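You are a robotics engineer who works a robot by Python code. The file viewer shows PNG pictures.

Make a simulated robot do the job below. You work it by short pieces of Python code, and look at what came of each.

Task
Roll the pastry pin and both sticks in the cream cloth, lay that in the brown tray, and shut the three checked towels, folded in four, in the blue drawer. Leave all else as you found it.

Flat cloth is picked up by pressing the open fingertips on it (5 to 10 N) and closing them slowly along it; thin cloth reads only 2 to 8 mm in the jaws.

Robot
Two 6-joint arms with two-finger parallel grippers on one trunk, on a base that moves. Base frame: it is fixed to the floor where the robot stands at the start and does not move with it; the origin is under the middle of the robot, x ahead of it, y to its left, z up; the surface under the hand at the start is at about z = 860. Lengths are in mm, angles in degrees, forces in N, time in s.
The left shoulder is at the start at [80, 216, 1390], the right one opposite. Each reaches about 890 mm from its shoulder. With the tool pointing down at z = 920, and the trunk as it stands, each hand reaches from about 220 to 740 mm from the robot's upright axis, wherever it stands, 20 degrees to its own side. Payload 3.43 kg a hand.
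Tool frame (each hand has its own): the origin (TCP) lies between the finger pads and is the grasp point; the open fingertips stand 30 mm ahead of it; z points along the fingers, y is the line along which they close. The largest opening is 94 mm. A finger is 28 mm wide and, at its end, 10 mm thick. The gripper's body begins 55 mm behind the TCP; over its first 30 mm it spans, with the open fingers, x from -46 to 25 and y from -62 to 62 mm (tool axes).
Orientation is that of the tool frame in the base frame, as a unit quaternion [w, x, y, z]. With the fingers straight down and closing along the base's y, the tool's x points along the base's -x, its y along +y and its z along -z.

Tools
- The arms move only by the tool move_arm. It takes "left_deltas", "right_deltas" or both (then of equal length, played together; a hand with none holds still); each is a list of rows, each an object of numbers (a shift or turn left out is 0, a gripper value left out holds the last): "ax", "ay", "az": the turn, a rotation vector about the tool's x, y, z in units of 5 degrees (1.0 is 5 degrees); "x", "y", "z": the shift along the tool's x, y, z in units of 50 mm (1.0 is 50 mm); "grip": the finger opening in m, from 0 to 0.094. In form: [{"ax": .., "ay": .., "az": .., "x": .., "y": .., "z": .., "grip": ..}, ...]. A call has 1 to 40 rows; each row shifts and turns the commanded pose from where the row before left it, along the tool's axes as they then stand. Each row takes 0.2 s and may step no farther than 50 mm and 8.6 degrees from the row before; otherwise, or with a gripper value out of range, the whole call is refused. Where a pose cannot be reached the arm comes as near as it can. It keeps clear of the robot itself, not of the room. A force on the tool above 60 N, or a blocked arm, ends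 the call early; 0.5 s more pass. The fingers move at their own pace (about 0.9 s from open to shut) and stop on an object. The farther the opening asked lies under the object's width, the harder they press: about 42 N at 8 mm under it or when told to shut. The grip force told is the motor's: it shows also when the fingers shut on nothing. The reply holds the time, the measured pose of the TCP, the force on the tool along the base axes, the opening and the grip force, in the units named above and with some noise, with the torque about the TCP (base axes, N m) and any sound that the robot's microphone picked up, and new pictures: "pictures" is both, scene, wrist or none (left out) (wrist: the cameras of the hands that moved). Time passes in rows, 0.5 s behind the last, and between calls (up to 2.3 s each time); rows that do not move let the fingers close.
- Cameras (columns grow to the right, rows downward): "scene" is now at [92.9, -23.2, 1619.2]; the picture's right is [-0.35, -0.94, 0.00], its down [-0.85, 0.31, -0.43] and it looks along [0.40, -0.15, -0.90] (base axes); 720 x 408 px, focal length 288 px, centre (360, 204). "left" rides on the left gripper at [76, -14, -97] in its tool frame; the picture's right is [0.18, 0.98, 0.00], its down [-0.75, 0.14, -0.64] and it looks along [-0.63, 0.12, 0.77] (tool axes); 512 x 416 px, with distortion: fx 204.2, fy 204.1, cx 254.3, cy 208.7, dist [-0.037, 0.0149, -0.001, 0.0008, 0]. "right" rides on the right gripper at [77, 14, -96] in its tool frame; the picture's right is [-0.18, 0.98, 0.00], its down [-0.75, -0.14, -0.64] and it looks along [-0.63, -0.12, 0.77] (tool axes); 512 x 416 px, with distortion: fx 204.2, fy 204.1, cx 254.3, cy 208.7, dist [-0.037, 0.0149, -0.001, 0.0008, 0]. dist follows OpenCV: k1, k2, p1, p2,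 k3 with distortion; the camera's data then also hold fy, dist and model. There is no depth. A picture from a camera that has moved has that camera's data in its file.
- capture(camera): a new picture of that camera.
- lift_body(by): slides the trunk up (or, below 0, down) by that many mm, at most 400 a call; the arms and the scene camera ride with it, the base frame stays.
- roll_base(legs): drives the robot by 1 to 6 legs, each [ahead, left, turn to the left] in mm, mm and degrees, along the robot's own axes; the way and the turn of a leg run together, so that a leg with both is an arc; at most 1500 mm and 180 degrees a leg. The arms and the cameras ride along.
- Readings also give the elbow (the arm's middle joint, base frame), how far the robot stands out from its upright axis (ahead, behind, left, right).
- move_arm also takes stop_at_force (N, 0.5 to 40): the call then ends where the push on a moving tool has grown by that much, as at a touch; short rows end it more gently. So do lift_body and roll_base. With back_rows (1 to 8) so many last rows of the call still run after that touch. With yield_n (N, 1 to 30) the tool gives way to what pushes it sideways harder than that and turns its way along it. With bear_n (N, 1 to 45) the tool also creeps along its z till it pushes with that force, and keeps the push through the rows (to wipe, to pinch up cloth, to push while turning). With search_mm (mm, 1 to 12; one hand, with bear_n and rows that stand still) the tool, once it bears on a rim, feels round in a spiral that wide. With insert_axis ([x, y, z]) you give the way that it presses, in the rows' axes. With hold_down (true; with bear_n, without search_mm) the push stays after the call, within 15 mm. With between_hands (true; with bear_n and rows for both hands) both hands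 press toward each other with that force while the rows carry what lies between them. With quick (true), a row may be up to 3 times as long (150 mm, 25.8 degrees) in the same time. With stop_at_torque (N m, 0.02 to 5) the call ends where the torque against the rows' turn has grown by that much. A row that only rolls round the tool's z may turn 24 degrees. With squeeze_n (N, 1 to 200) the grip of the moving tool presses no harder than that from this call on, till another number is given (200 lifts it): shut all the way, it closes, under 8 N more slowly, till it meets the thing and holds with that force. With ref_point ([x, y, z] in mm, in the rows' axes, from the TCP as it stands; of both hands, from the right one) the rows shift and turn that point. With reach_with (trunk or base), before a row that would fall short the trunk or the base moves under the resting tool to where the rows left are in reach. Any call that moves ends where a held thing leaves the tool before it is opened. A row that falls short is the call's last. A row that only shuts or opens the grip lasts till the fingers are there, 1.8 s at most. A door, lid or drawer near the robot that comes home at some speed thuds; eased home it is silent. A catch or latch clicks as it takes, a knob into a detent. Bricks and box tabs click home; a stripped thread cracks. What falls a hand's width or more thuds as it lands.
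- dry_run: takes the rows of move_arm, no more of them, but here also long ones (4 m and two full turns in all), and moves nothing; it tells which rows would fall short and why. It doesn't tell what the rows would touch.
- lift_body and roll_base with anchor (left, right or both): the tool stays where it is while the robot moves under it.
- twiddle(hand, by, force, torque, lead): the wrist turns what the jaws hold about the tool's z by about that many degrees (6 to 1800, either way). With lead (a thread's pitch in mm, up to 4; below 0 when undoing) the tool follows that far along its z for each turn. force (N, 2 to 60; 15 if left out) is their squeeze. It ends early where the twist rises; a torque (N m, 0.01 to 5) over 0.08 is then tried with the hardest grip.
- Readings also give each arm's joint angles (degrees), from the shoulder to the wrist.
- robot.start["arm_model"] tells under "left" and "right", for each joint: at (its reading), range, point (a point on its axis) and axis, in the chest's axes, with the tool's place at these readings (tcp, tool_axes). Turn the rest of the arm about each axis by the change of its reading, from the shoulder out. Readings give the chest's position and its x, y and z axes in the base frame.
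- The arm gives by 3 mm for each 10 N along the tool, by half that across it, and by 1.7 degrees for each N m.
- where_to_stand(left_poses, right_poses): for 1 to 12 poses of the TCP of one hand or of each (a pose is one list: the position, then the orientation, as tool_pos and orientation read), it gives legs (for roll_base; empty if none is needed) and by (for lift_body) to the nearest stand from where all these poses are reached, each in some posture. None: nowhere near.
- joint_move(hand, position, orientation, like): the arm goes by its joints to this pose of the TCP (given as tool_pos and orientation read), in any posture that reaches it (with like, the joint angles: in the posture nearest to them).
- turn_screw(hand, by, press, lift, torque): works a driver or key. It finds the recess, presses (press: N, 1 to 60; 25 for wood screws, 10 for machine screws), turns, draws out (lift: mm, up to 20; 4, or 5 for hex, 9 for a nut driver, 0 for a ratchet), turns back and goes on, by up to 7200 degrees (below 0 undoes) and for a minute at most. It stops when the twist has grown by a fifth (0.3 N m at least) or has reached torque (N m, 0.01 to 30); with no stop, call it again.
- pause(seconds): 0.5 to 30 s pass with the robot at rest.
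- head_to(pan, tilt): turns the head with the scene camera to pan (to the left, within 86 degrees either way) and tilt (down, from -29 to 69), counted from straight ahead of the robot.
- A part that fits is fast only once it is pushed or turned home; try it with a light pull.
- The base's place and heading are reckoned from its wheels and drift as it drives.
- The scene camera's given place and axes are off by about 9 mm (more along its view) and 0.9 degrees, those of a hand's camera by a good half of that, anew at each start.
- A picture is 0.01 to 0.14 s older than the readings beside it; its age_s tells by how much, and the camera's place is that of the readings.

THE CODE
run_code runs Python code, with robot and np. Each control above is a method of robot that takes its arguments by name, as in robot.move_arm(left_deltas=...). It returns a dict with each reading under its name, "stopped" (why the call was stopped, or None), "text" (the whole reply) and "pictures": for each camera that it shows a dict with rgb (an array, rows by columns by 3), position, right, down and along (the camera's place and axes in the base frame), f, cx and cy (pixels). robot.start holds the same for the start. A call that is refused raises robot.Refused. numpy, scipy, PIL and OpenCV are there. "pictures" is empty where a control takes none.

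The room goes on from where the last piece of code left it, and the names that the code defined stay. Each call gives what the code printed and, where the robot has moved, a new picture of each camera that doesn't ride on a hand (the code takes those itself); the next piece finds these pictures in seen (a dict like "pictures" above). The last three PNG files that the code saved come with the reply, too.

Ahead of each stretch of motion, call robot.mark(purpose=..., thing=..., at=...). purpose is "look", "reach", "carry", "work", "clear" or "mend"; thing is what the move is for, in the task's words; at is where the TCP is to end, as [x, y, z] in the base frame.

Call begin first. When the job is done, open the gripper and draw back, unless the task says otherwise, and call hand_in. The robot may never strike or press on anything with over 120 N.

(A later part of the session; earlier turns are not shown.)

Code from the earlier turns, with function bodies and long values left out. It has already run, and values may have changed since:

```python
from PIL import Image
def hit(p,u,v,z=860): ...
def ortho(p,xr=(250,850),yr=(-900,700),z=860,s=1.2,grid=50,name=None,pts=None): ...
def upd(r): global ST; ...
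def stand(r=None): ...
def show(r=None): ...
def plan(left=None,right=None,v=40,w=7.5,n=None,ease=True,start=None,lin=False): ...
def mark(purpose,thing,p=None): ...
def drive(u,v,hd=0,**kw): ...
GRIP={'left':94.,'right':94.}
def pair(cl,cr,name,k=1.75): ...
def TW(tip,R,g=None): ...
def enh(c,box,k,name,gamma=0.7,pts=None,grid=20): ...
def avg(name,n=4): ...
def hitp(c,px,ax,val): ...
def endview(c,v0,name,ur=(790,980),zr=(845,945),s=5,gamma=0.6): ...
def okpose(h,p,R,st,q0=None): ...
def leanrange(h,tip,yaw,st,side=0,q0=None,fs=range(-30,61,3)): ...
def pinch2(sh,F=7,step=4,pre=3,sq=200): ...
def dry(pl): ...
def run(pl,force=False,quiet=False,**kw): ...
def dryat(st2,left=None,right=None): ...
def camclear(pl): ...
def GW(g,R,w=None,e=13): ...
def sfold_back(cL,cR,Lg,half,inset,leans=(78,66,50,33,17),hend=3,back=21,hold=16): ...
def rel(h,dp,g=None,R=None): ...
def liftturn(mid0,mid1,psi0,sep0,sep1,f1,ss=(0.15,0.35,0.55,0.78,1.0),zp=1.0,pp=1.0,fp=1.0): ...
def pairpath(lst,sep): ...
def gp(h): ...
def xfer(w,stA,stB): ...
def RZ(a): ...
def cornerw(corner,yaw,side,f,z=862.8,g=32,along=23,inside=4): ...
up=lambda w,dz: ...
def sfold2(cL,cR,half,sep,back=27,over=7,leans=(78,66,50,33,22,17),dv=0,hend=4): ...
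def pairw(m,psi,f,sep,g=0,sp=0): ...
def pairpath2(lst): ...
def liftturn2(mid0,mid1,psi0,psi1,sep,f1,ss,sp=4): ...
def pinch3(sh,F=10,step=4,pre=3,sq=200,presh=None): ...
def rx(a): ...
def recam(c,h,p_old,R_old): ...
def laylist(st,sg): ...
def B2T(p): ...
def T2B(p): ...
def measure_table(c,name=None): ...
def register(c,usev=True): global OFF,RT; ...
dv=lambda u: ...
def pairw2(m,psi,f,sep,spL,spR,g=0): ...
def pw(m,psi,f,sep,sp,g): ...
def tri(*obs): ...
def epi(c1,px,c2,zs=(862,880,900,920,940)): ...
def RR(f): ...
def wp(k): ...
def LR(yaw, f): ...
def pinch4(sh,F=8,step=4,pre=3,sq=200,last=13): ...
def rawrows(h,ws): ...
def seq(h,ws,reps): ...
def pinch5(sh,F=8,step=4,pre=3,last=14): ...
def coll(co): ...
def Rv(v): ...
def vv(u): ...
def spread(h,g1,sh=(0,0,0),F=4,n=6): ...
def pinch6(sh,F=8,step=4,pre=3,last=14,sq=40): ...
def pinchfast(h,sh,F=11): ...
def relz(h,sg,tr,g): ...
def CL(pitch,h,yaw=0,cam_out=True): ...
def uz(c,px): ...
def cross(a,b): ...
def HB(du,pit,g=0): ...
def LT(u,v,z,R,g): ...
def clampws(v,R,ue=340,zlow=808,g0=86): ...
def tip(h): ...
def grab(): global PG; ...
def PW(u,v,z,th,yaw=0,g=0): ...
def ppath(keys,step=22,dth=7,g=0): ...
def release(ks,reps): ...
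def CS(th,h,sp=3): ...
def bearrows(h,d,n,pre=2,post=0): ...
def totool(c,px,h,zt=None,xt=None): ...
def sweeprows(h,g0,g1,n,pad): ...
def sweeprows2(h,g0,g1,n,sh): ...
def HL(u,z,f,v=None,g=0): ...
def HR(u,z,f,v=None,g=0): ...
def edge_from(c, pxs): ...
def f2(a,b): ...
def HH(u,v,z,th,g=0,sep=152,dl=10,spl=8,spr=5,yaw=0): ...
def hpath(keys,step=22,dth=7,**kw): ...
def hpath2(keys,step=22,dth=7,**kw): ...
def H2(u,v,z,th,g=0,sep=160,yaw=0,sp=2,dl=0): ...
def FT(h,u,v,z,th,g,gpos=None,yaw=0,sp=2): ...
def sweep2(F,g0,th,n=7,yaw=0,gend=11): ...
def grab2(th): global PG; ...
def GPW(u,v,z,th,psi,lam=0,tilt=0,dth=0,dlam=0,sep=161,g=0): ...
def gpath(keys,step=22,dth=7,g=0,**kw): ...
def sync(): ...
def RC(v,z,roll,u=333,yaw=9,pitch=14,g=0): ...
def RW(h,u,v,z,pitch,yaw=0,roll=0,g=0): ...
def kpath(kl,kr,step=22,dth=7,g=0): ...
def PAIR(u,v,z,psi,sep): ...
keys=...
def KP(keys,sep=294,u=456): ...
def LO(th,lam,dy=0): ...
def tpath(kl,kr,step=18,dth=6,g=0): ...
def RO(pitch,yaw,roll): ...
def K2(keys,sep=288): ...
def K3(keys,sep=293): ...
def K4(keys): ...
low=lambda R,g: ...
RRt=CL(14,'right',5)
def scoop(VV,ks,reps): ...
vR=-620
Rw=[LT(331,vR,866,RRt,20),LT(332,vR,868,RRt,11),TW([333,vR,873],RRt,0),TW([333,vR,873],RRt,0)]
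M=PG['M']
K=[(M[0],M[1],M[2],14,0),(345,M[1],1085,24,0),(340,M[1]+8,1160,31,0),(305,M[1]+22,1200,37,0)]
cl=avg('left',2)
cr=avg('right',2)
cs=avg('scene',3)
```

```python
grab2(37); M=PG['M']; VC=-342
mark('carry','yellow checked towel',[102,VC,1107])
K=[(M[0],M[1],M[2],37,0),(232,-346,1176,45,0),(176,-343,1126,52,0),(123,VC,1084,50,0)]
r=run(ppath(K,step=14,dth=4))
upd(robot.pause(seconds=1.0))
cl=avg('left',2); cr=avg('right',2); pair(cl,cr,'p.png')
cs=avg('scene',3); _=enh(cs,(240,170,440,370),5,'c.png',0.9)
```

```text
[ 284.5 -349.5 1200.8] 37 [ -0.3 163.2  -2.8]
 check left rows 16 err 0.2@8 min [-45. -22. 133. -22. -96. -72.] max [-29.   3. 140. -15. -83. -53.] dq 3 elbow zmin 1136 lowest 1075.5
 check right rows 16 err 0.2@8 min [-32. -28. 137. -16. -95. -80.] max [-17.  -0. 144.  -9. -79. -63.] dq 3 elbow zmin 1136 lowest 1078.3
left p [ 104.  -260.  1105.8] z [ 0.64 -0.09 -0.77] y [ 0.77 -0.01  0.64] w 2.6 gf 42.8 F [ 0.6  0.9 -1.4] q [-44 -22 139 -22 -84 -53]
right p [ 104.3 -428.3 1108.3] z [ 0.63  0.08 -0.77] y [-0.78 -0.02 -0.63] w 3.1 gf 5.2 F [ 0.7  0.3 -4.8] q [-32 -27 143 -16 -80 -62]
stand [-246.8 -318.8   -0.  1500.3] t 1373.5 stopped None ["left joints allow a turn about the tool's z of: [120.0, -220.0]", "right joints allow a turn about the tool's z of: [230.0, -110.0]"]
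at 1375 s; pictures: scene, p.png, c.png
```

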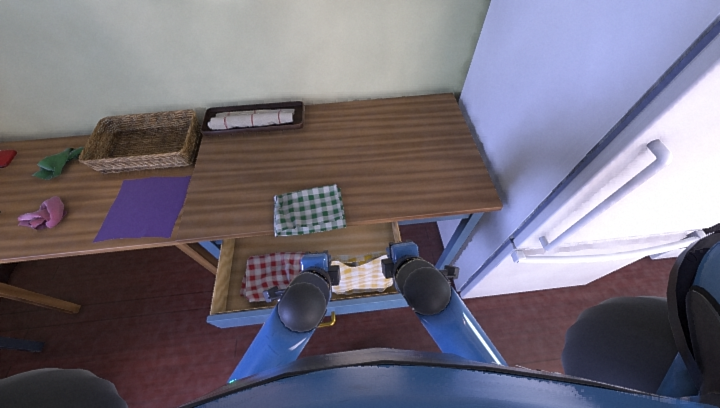

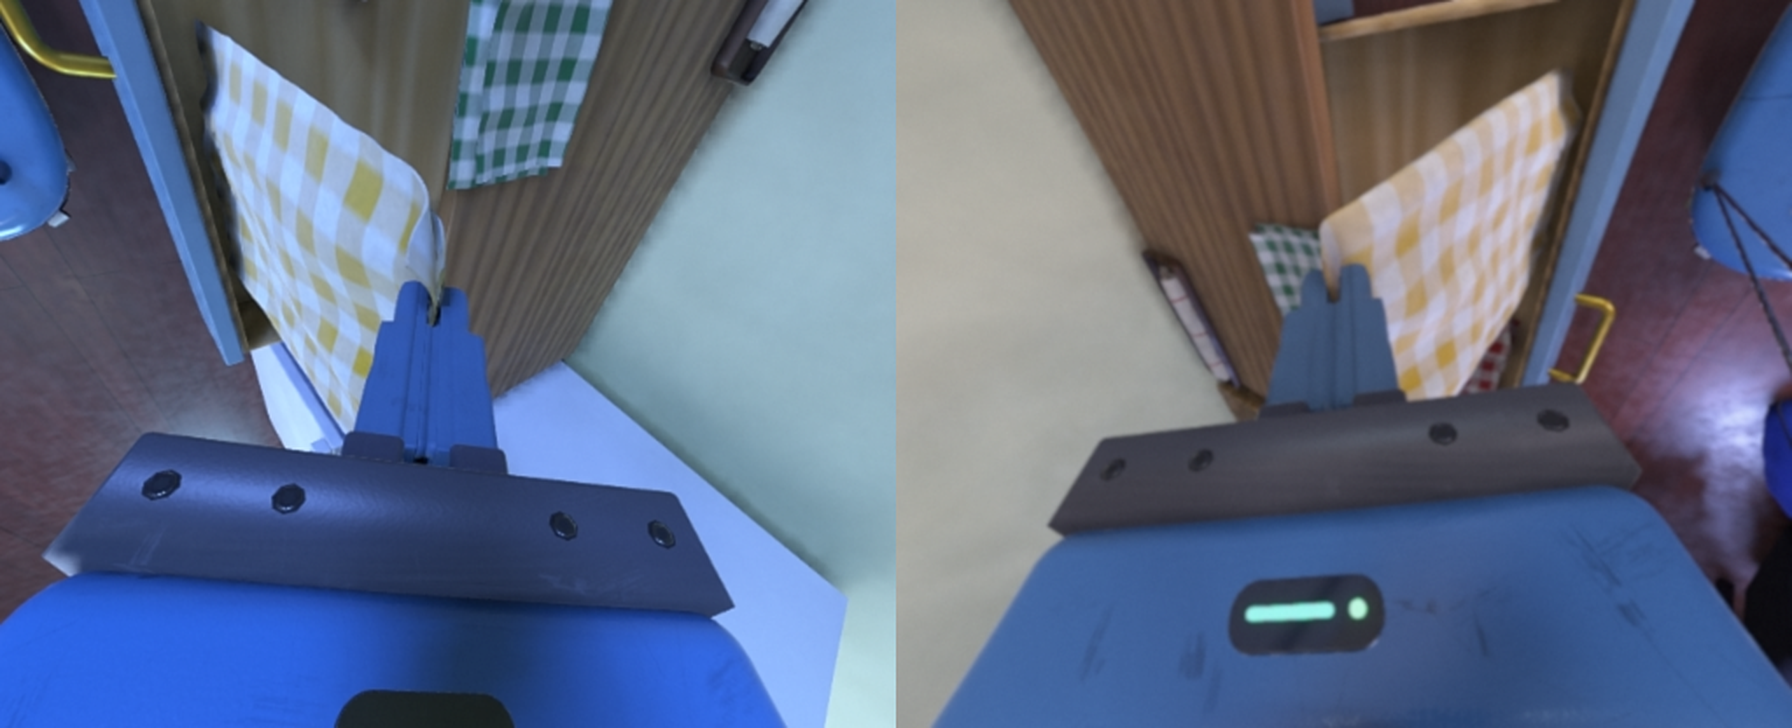

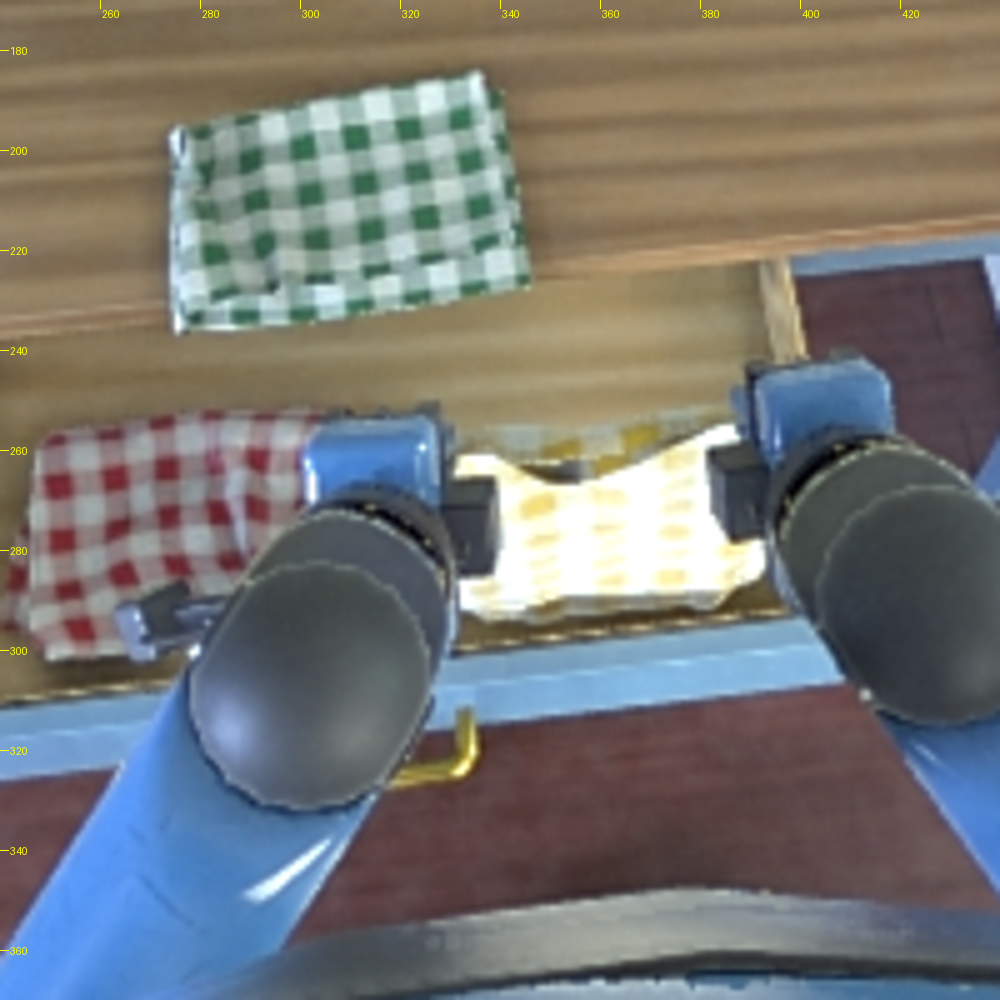

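```python
mark('work','yellow checked towel',[288,VC,935])
K=[(123,VC,1084,50,0),(137,VC,1062,51,0),(155,VC,1047,52,0),(190,VC,1027,55,0),(243,VC,978,60,0),(299,VC,909,66,0)]
r=run(ppath(K,step=14,dth=4))
cl=avg('left',4); cr=avg('right',4); pair(cl,cr,'p.png')
cs=avg('scene',8)
_=ortho(cs,(80,360),(-520,-160),z=733,s=3,grid=20,name='a.png')
```

```text
check left rows 19 err 0.1@1 min [-44. -22.  86. -22. -84. -72.] max [-20.   6. 139.  -3. -69. -53.] dq 4 elbow zmin 1136 lowest 902.8
 check right rows 19 err 0.1@19 min [-33. -28.  89. -16. -79. -78.] max [-14.   5. 143.  -1. -70. -62.] dq 4 elbow zmin 1136 lowest 905.3
left p [ 286.6 -257.9  935.7] z [ 0.41 -0.09 -0.91] y [ 0.91 -0.03  0.41] w 2.6 gf 42.1 F [-0.3 -1.6 -0.7] q [-20   6  87  -3 -68 -72]
right p [ 287.4 -425.1  937.3] z [ 0.4   0.09 -0.91] y [-0.92 -0.02 -0.4 ] w 3.1 gf 5.7 F [-0.1  0.8 -3.1] q [-14   4  89  -1 -70 -78]
stand [-246.5 -318.9   -0.  1500.3] t 1379.3 stopped None ["left joints allow a turn about the tool's z of: [100.0, -240.0]", "right joints allow a turn about the tool's z of: [250.0, -90.0]"]
at 1380 s; pictures: scene, p.png, a.png
```

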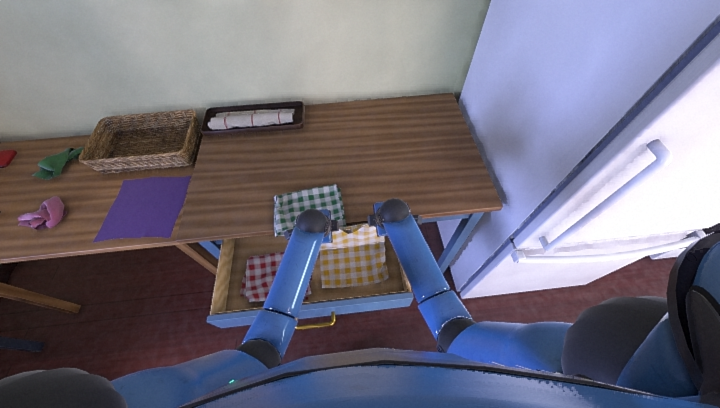

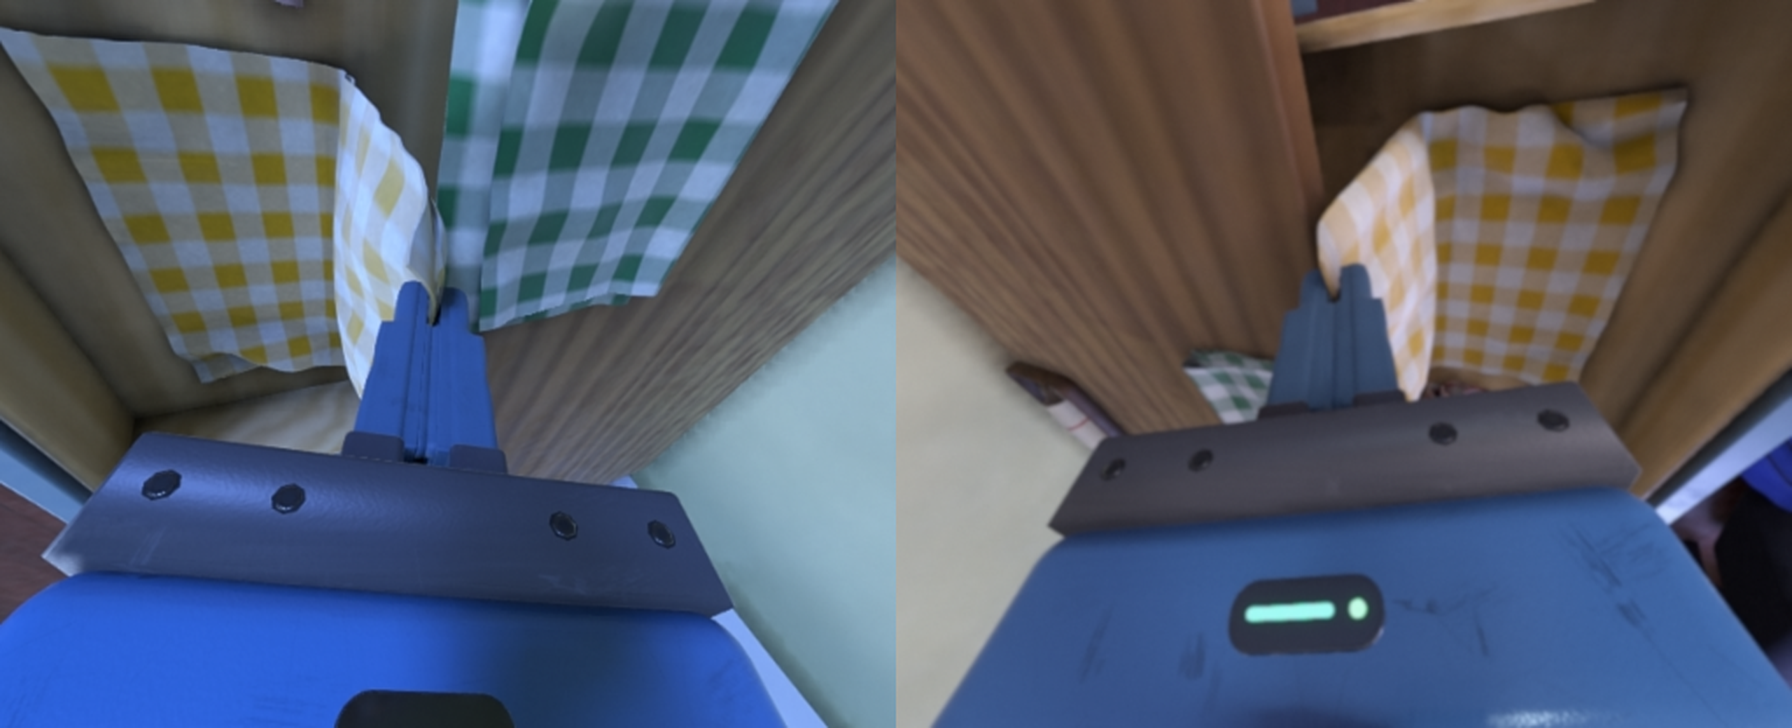

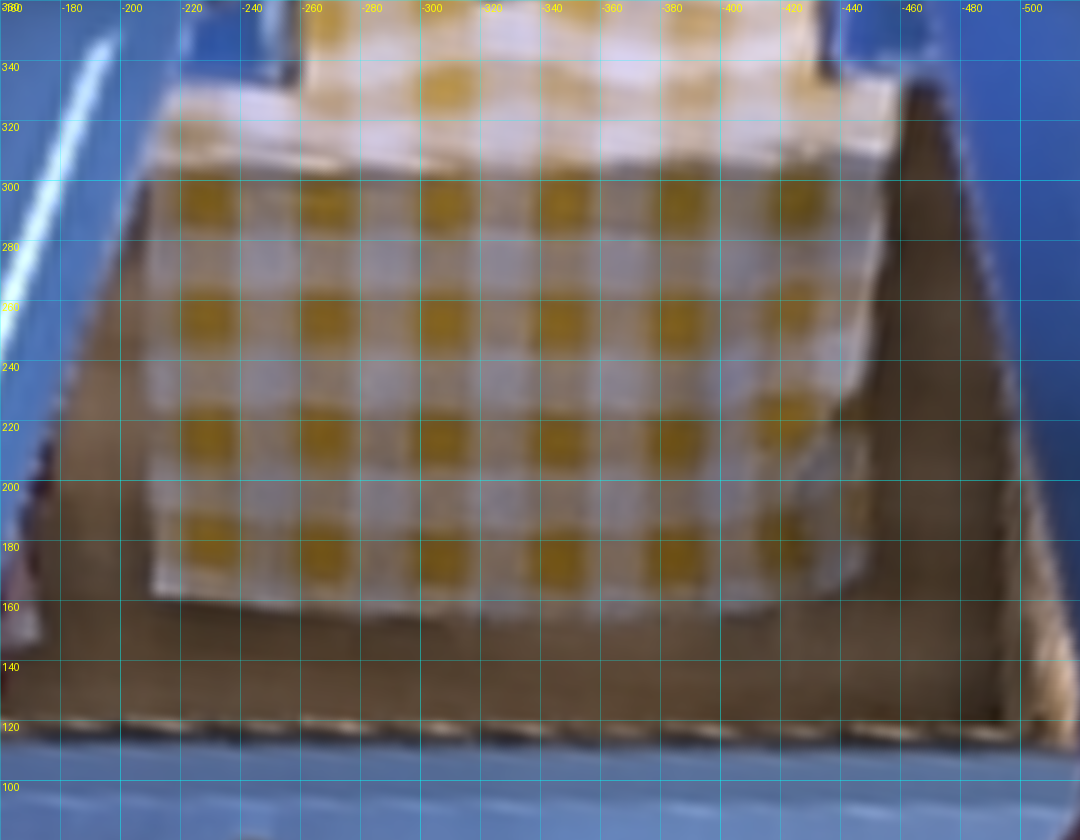

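```python
import inspect
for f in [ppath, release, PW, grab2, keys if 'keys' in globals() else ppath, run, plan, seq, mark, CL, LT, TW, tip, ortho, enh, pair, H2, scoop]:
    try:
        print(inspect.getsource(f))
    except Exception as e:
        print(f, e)
print(stand()); show()
```

```text
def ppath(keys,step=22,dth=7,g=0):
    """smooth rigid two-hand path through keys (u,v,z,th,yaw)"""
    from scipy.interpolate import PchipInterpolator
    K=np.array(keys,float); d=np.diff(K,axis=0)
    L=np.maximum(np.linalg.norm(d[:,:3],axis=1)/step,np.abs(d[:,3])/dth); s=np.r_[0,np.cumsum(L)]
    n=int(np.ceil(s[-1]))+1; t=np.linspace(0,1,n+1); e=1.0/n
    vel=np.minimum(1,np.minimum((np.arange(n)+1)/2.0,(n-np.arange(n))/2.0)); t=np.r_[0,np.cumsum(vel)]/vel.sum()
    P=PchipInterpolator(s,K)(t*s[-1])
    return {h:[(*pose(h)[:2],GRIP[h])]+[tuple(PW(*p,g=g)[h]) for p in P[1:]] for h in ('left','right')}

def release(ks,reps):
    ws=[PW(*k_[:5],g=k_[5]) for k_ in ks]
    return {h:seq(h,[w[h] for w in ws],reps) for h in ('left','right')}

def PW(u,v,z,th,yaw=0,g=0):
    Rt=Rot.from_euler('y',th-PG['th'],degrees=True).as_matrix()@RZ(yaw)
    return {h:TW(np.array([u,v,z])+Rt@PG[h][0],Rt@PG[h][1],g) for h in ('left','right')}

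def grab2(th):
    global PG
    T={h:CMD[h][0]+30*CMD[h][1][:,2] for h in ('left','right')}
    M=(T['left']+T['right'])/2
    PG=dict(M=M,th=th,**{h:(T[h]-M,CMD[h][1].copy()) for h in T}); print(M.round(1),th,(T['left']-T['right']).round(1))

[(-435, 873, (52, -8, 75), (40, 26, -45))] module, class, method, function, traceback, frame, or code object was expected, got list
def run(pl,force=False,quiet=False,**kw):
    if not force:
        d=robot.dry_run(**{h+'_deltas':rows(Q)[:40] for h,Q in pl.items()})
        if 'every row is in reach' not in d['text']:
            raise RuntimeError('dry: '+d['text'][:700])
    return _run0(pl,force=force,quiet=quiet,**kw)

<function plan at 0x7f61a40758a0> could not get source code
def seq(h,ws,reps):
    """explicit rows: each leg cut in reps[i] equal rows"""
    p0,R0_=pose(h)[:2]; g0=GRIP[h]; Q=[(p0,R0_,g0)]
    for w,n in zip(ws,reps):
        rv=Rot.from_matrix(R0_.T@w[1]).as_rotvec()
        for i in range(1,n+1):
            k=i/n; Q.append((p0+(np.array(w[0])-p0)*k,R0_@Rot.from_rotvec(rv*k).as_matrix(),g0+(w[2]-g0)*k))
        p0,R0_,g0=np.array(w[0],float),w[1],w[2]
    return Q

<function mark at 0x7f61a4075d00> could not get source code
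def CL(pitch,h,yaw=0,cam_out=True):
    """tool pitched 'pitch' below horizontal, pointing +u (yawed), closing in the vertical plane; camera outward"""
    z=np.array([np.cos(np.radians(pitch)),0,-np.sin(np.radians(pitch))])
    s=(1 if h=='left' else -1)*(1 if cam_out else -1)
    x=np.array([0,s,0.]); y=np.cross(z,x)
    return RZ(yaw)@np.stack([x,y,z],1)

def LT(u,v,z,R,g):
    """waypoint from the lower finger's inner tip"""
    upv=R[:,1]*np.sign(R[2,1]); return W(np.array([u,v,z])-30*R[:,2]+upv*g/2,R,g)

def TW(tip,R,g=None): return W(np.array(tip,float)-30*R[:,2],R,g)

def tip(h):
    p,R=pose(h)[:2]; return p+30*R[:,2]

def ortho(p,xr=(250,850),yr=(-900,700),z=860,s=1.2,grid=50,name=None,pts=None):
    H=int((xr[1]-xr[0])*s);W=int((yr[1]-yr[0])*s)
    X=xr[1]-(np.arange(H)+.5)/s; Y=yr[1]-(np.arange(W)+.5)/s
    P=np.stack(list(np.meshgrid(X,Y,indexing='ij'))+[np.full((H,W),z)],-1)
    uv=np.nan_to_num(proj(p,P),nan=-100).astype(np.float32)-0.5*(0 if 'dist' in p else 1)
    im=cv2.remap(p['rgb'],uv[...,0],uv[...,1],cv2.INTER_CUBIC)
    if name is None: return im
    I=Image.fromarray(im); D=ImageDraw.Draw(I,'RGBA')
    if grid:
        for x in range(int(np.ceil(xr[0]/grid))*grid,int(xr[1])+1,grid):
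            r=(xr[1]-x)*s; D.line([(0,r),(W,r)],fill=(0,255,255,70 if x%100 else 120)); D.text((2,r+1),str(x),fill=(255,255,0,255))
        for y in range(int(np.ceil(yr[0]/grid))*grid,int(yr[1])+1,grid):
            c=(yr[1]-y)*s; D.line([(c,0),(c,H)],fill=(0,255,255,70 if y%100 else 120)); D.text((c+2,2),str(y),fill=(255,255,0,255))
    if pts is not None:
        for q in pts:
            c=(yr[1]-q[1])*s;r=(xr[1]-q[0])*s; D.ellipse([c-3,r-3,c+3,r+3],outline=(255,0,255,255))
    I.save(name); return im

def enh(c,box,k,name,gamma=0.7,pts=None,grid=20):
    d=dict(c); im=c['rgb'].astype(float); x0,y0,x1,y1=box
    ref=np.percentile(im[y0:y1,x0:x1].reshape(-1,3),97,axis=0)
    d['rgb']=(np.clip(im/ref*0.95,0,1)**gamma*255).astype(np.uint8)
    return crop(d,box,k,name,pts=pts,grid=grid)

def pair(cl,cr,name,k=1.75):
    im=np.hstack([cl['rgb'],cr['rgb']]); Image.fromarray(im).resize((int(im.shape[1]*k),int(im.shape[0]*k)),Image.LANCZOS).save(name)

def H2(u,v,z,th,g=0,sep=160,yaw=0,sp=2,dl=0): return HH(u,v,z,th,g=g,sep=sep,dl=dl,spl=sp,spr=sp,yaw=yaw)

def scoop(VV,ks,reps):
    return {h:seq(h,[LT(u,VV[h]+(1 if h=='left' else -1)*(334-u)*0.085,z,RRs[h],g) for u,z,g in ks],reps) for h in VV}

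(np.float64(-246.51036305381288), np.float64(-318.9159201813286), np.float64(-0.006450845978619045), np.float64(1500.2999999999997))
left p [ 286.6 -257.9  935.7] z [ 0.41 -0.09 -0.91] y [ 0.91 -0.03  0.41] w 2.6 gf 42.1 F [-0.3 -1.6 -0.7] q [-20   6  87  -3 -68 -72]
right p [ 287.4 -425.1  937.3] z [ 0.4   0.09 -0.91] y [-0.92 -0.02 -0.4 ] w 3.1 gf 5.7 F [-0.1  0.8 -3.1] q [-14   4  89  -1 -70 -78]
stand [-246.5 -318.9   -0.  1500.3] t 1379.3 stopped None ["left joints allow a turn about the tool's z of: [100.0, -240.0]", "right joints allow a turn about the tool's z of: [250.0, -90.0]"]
at 1380 s; pictures: none, as the robot has not moved
```

```python
cs=avg('scene',4); cl=avg('left',3); cr=avg('right',3)
pair(cl,cr,'p.png')
Image.fromarray(cs['rgb']).resize((1440,816),Image.LANCZOS).save('s.png')
_=ortho(cs,(40,560),(-560,-40),z=735,s=2,grid=50,name='o.png')
print(ST['text'][:1500])
```

```text
clock: 1379.3
left_tool_pos: [333.0, -213.0, 935.7]
left_orientation: [0.17, 0.665, 0.716, 0.129]
left_ft_force: [-0.1, -1.6, -0.7]
left_moment: [0.2, -0.02, 0.22]
left_width: 2.6
left_gripper_force: 42.1
left_joint angles: [-20.2, 6.0, 0.0, 86.7, -3.4, -68.3, -71.8]
left_elbow: [-63.0, -131.0, 1144.0]
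right_tool_pos: [353.8, -378.9, 937.3]
right_orientation: [-0.18, 0.743, -0.636, 0.105]
right_ft_force: [-0.2, 0.8, -3.1]
right_moment: [-0.01, -0.07, -0.05]
right_width: 3.1
right_gripper_force: 5.7
right_joint angles: [-13.8, 4.4, 0.0, 89.2, -0.6, -69.6, -78.1]
right_elbow: [-24.0, -519.0, 1142.0]
left joints allow a turn about the tool's z of: [100.0, -240.0]
right joints allow a turn about the tool's z of: [250.0, -90.0]
trunk travel left (down, up): [-832.0, 8.0]
robot x, y, heading: [-187.9, -340.6, 6.6]
stands out: [560.0, 400.0, 360.0, 370.0]
chest position: [-189.0, -337.1, 1500.3]
chest axes: [[0.9929, 0.1191, -0.0003], [-0.1191, 0.9929, 0.0], [0.0003, 0.0, 1.0]]
head pan, tilt: [-8.1, 57.1]
at 1380 s; pictures: p.png, s.png, o.png
```

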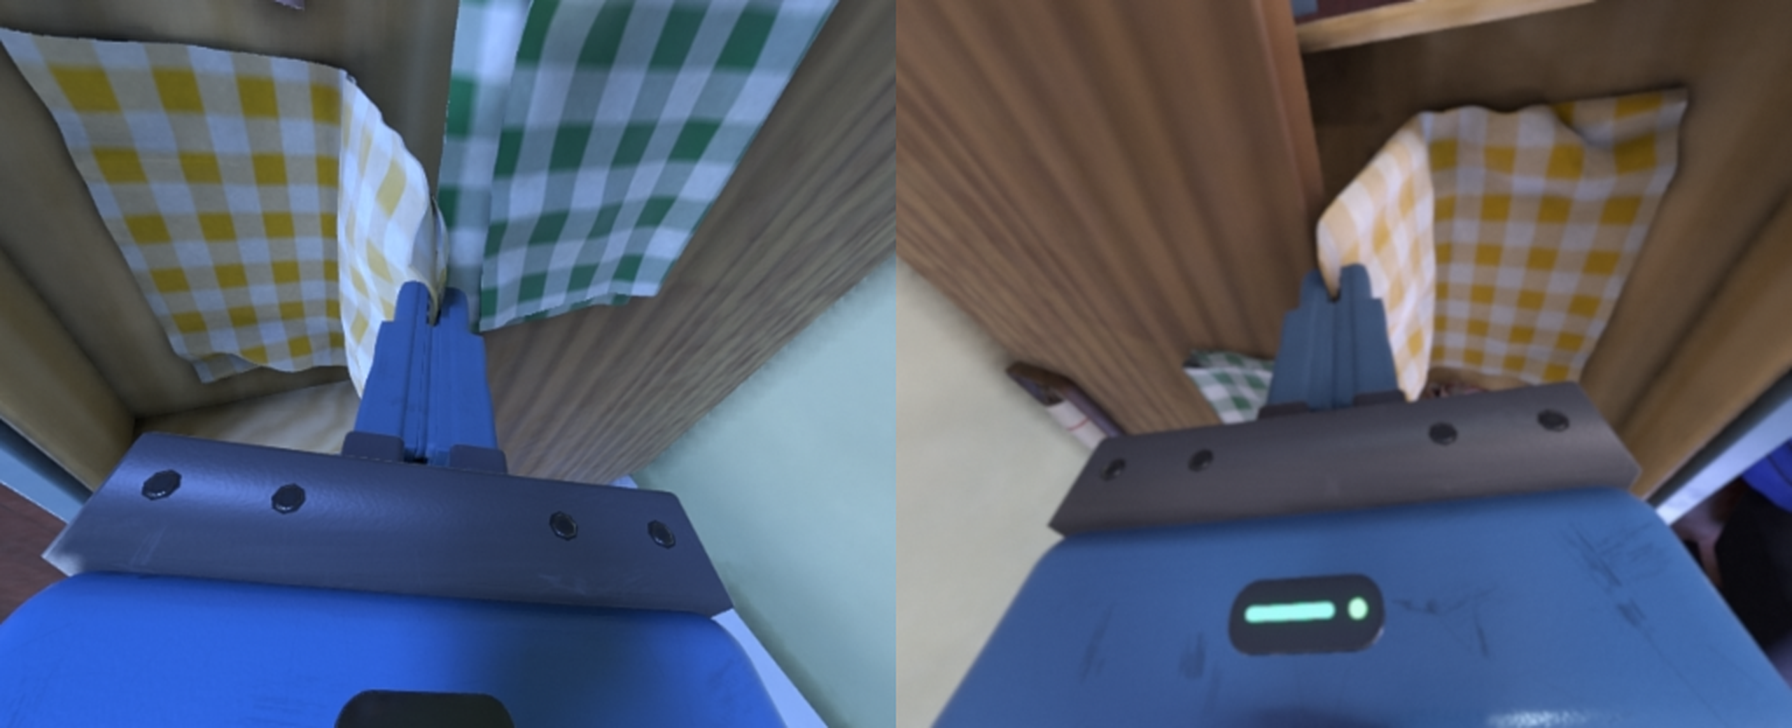

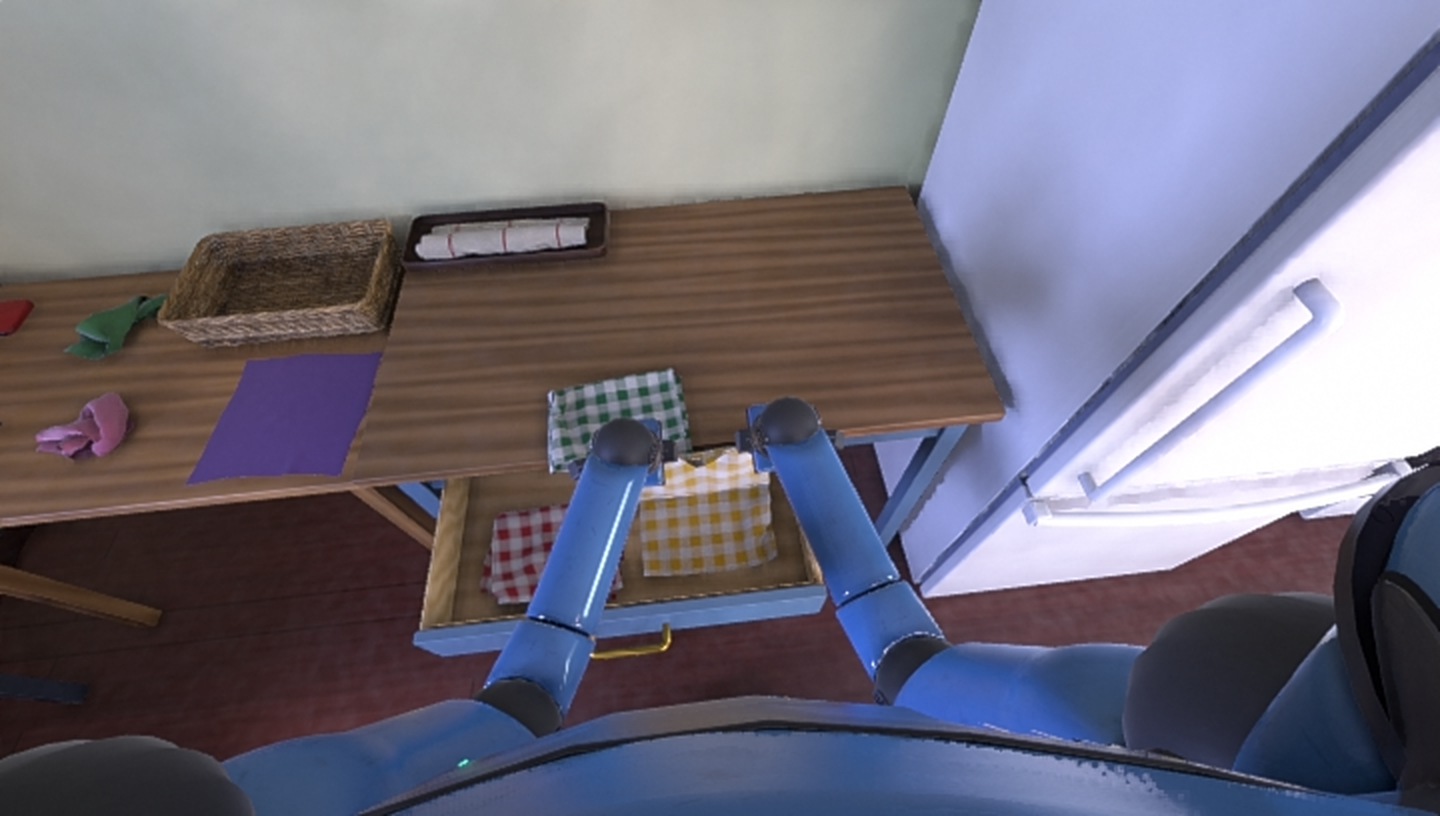

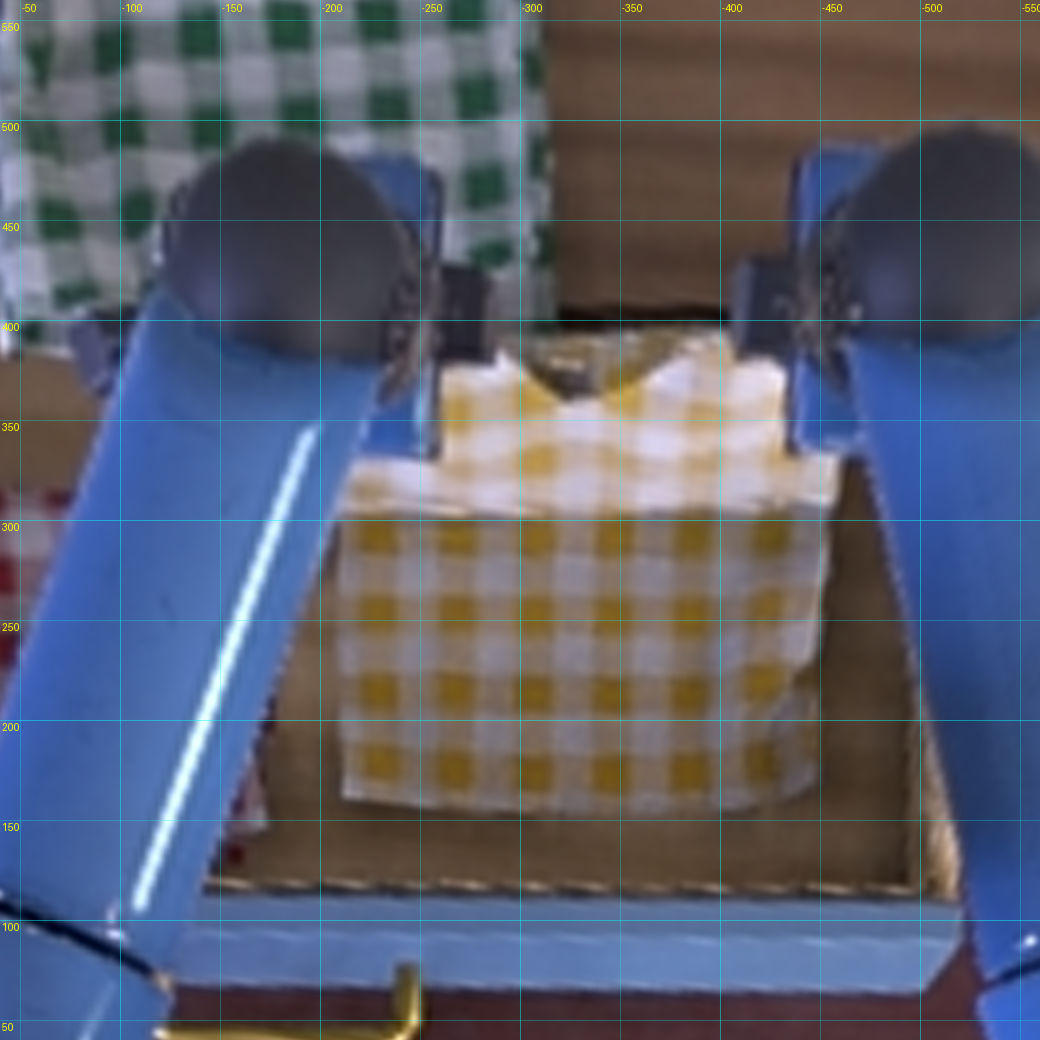

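```python
upd(robot.pause(seconds=0.5)); show()
```

```text
left p [ 286.2 -257.8  935.7] z [ 0.41 -0.09 -0.91] y [ 0.91 -0.03  0.41] w 2.6 gf 41.9 F [-0.3 -1.5 -0.6] q [-20   6  87  -3 -68 -72]
right p [ 287.1 -425.2  937.5] z [ 0.4   0.09 -0.91] y [-0.92 -0.02 -0.4 ] w 3.1 gf 5.2 F [-0.   0.7 -3.1] q [-14   4  89  -1 -70 -78]
stand [-246.9 -318.9   -0.  1500.3] t 1380.1 stopped None []
at 1380 s; pictures: scene
```

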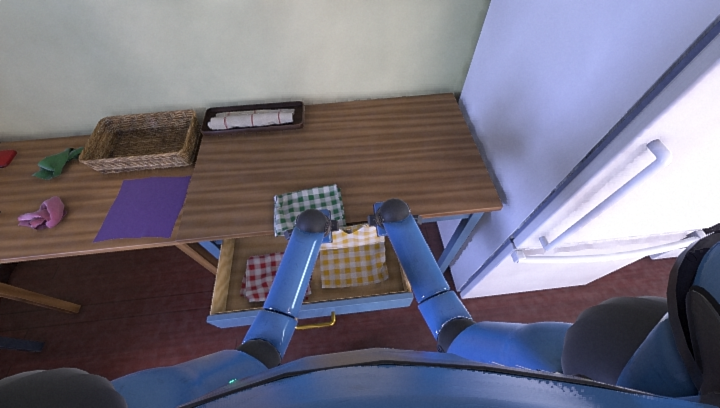

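```python
import linecache,re
mark('work','yellow checked towel',[186,VC,786])
K=[(299,VC,909,66,0),(295,VC,872,69,0),(272,VC,826,73,0),(232,VC,783,78,0),(192,VC,758,82,0)]
r=run(ppath(K,step=14,dth=4),stop_at_force=15)
cl=avg('left',4); cr=avg('right',4); pair(cl,cr,'p.png')
cs=avg('scene',8)
_=ortho(cs,(80,400),(-520,-160),z=735,s=3,grid=20,name='a.png')
print(tip('left'),tip('right'))
```

```text
check left rows 15 err 0.2@10 min [-22.   6.  62.  -4. -68. -72.] max [-20.   9.  87.   2. -58. -70.] dq 3 elbow zmin 1144 lowest 754.6
 check right rows 15 err 0.2@9 min [-16.   4.  65.  -1. -70. -78.] max [-14.   7.  89.   3. -60. -77.] dq 3 elbow zmin 1141 lowest 756.6
left p [ 186.1 -258.9  786.9] z [ 0.13 -0.09 -0.99] y [ 0.99 -0.01  0.13] w 2.6 gf 42.0 F [1.2 0.3 0.4] q [-23   6  62   2 -59 -69]
right p [ 188.4 -425.8  789. ] z [ 0.13  0.08 -0.99] y [-0.99 -0.01 -0.13] w 3.1 gf 5.5 F [ 0.4  1.5 -1.8] q [-16   4  65   3 -61 -76]
stand [-246.9 -319.    -0.  1500.3] t 1388.2 stopped None ["left joints allow a turn about the tool's z of: [100.0, -240.0]", "right joints allow a turn about the tool's z of: [250.0, -90.0]"]
[ 190.09376188 -261.67692759  757.29595132] [ 192.24862407 -423.52277175  759.3314821 ]
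at 1388 s; pictures: scene, p.png, a.png
```

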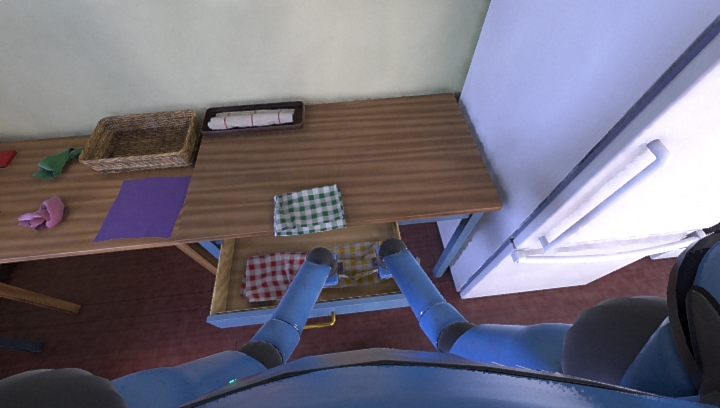

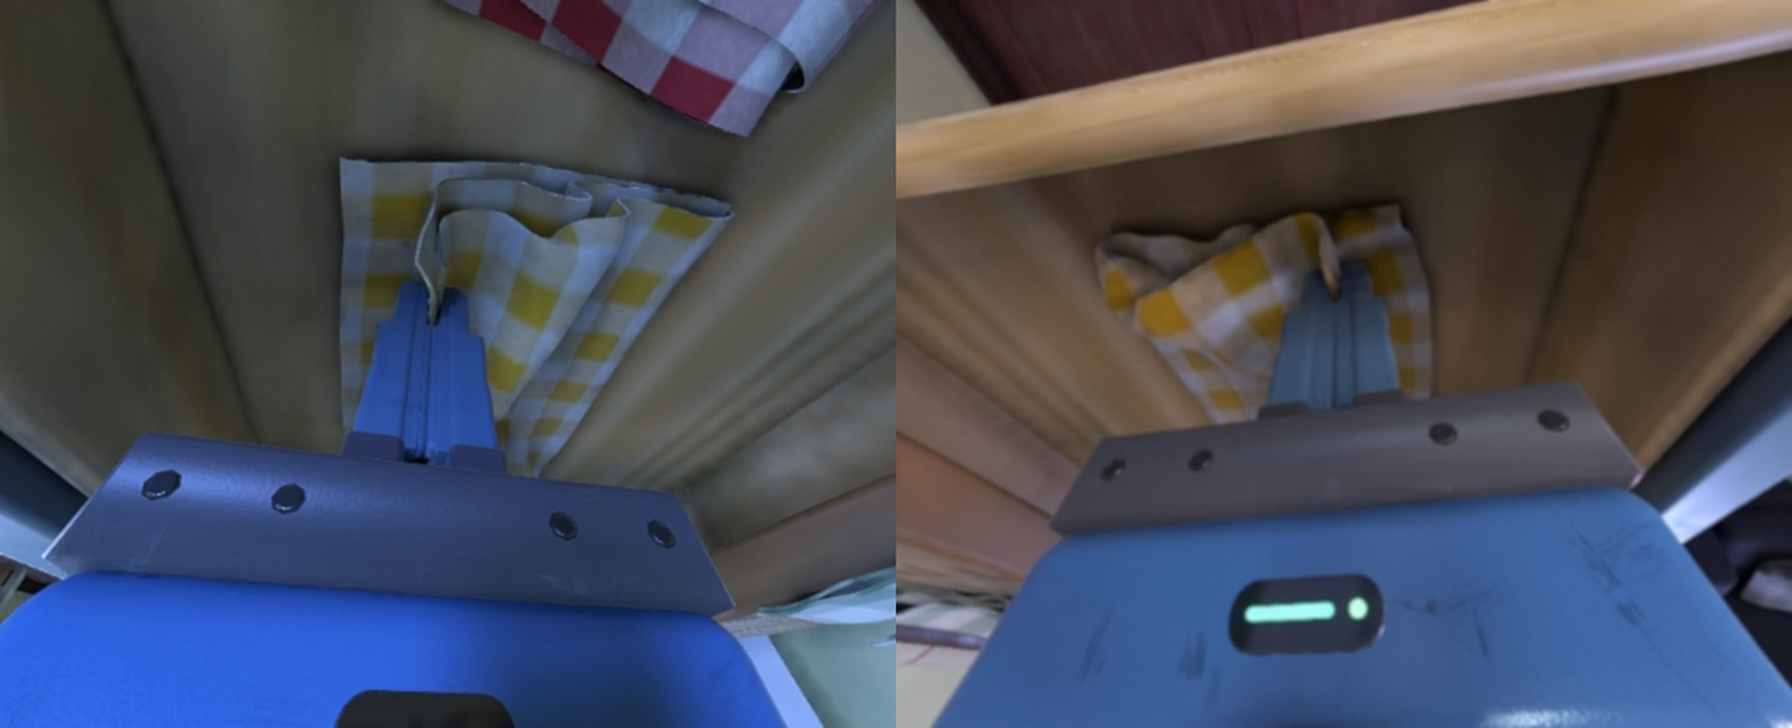

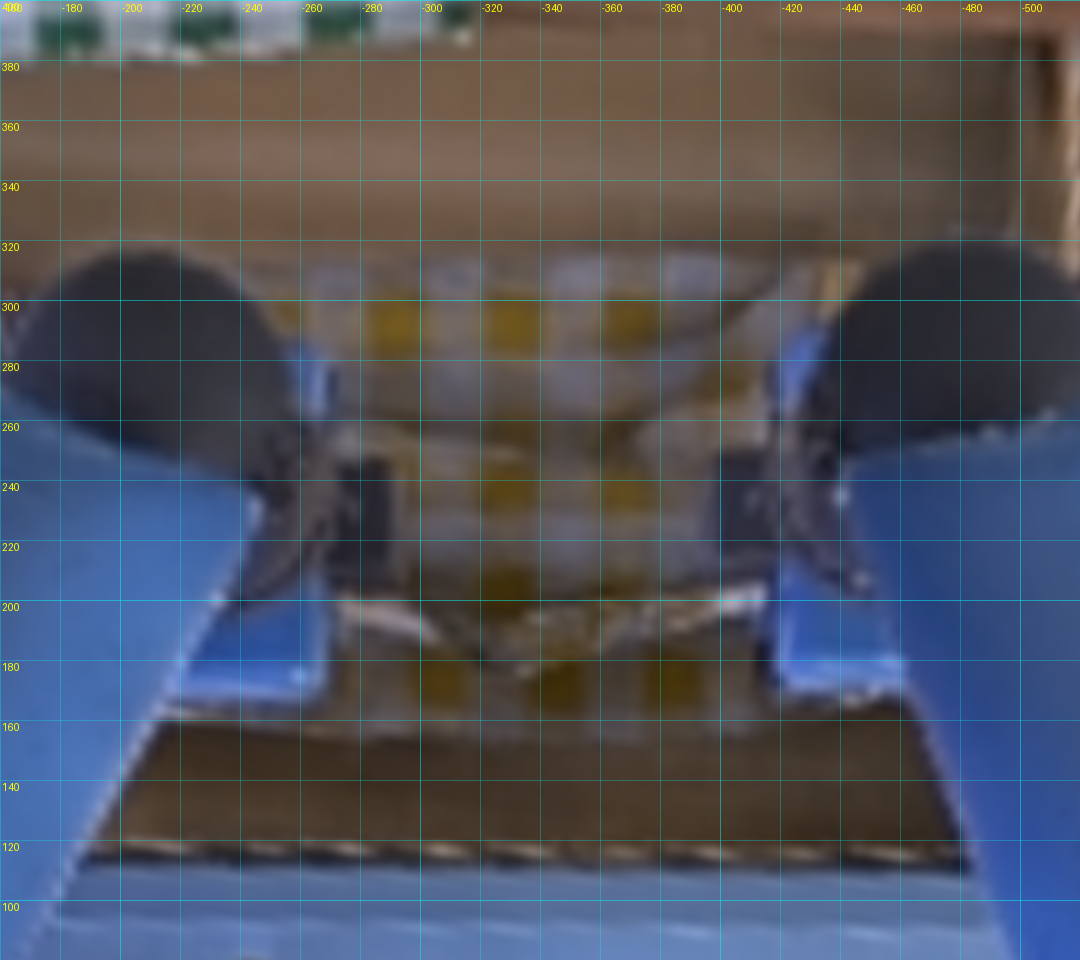

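```python
mark('work','yellow checked towel',[172,VC,789])
u=185
ks=[(u,VC,758,82,0,0),(u-9,VC,758,83,0,0),(u-11,VC,757,83,0,28),(u-11,VC,757,83,0,28)]
r=run(release(ks,[1,2,1,2]),quiet=True)
mark('clear','yellow checked towel',[170,VC,915])
ks=[(u-14,VC,785,80,0,32),(u-11,VC,825,74,0,38),(u-2,VC,890,64,0,48)]
r=run(release(ks,[2,2,3]))
cl=avg('left',6); cr=avg('right',6); pair(cl,cr,'p.png')
cs=avg('scene',8)
_=ortho(cs,(80,400),(-520,-160),z=735,s=3,grid=20,name='a.png')
```

```text
check left rows 7 err 0.0@3 min [-29. -11.  65.  -8. -65. -69.] max [-23.   3. 101.   3. -60. -62.] dq 6 elbow zmin 1136 lowest 752.4
 check right rows 7 err 0.0@3 min [-20. -14.  67.  -5. -65. -76.] max [-16.   1. 104.   3. -61. -71.] dq 6 elbow zmin 1136 lowest 753.7
left p [ 170.  -257.7  914.7] z [ 0.42 -0.09 -0.9 ] y [ 0.9  -0.02  0.43] w 47.8 gf 0.0 F [ 0.8 -0.1 -1.8] q [-28 -11 101  -8 -65 -62]
right p [ 171.3 -426.1  918.5] z [ 0.43  0.08 -0.9 ] y [-0.9  -0.02 -0.43] w 48.2 gf 0.0 F [ 0.9  1.2 -3.6] q [-20 -14 104  -4 -64 -71]
stand [-247.2 -318.8   -0.  1500.3] t 1392.0 stopped None ["left joints allow a turn about the tool's z of: [110.0, -230.0]", "right joints allow a turn about the tool's z of: [240.0, -100.0]"]
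at 1392 s; pictures: scene, p.png, a.png
```

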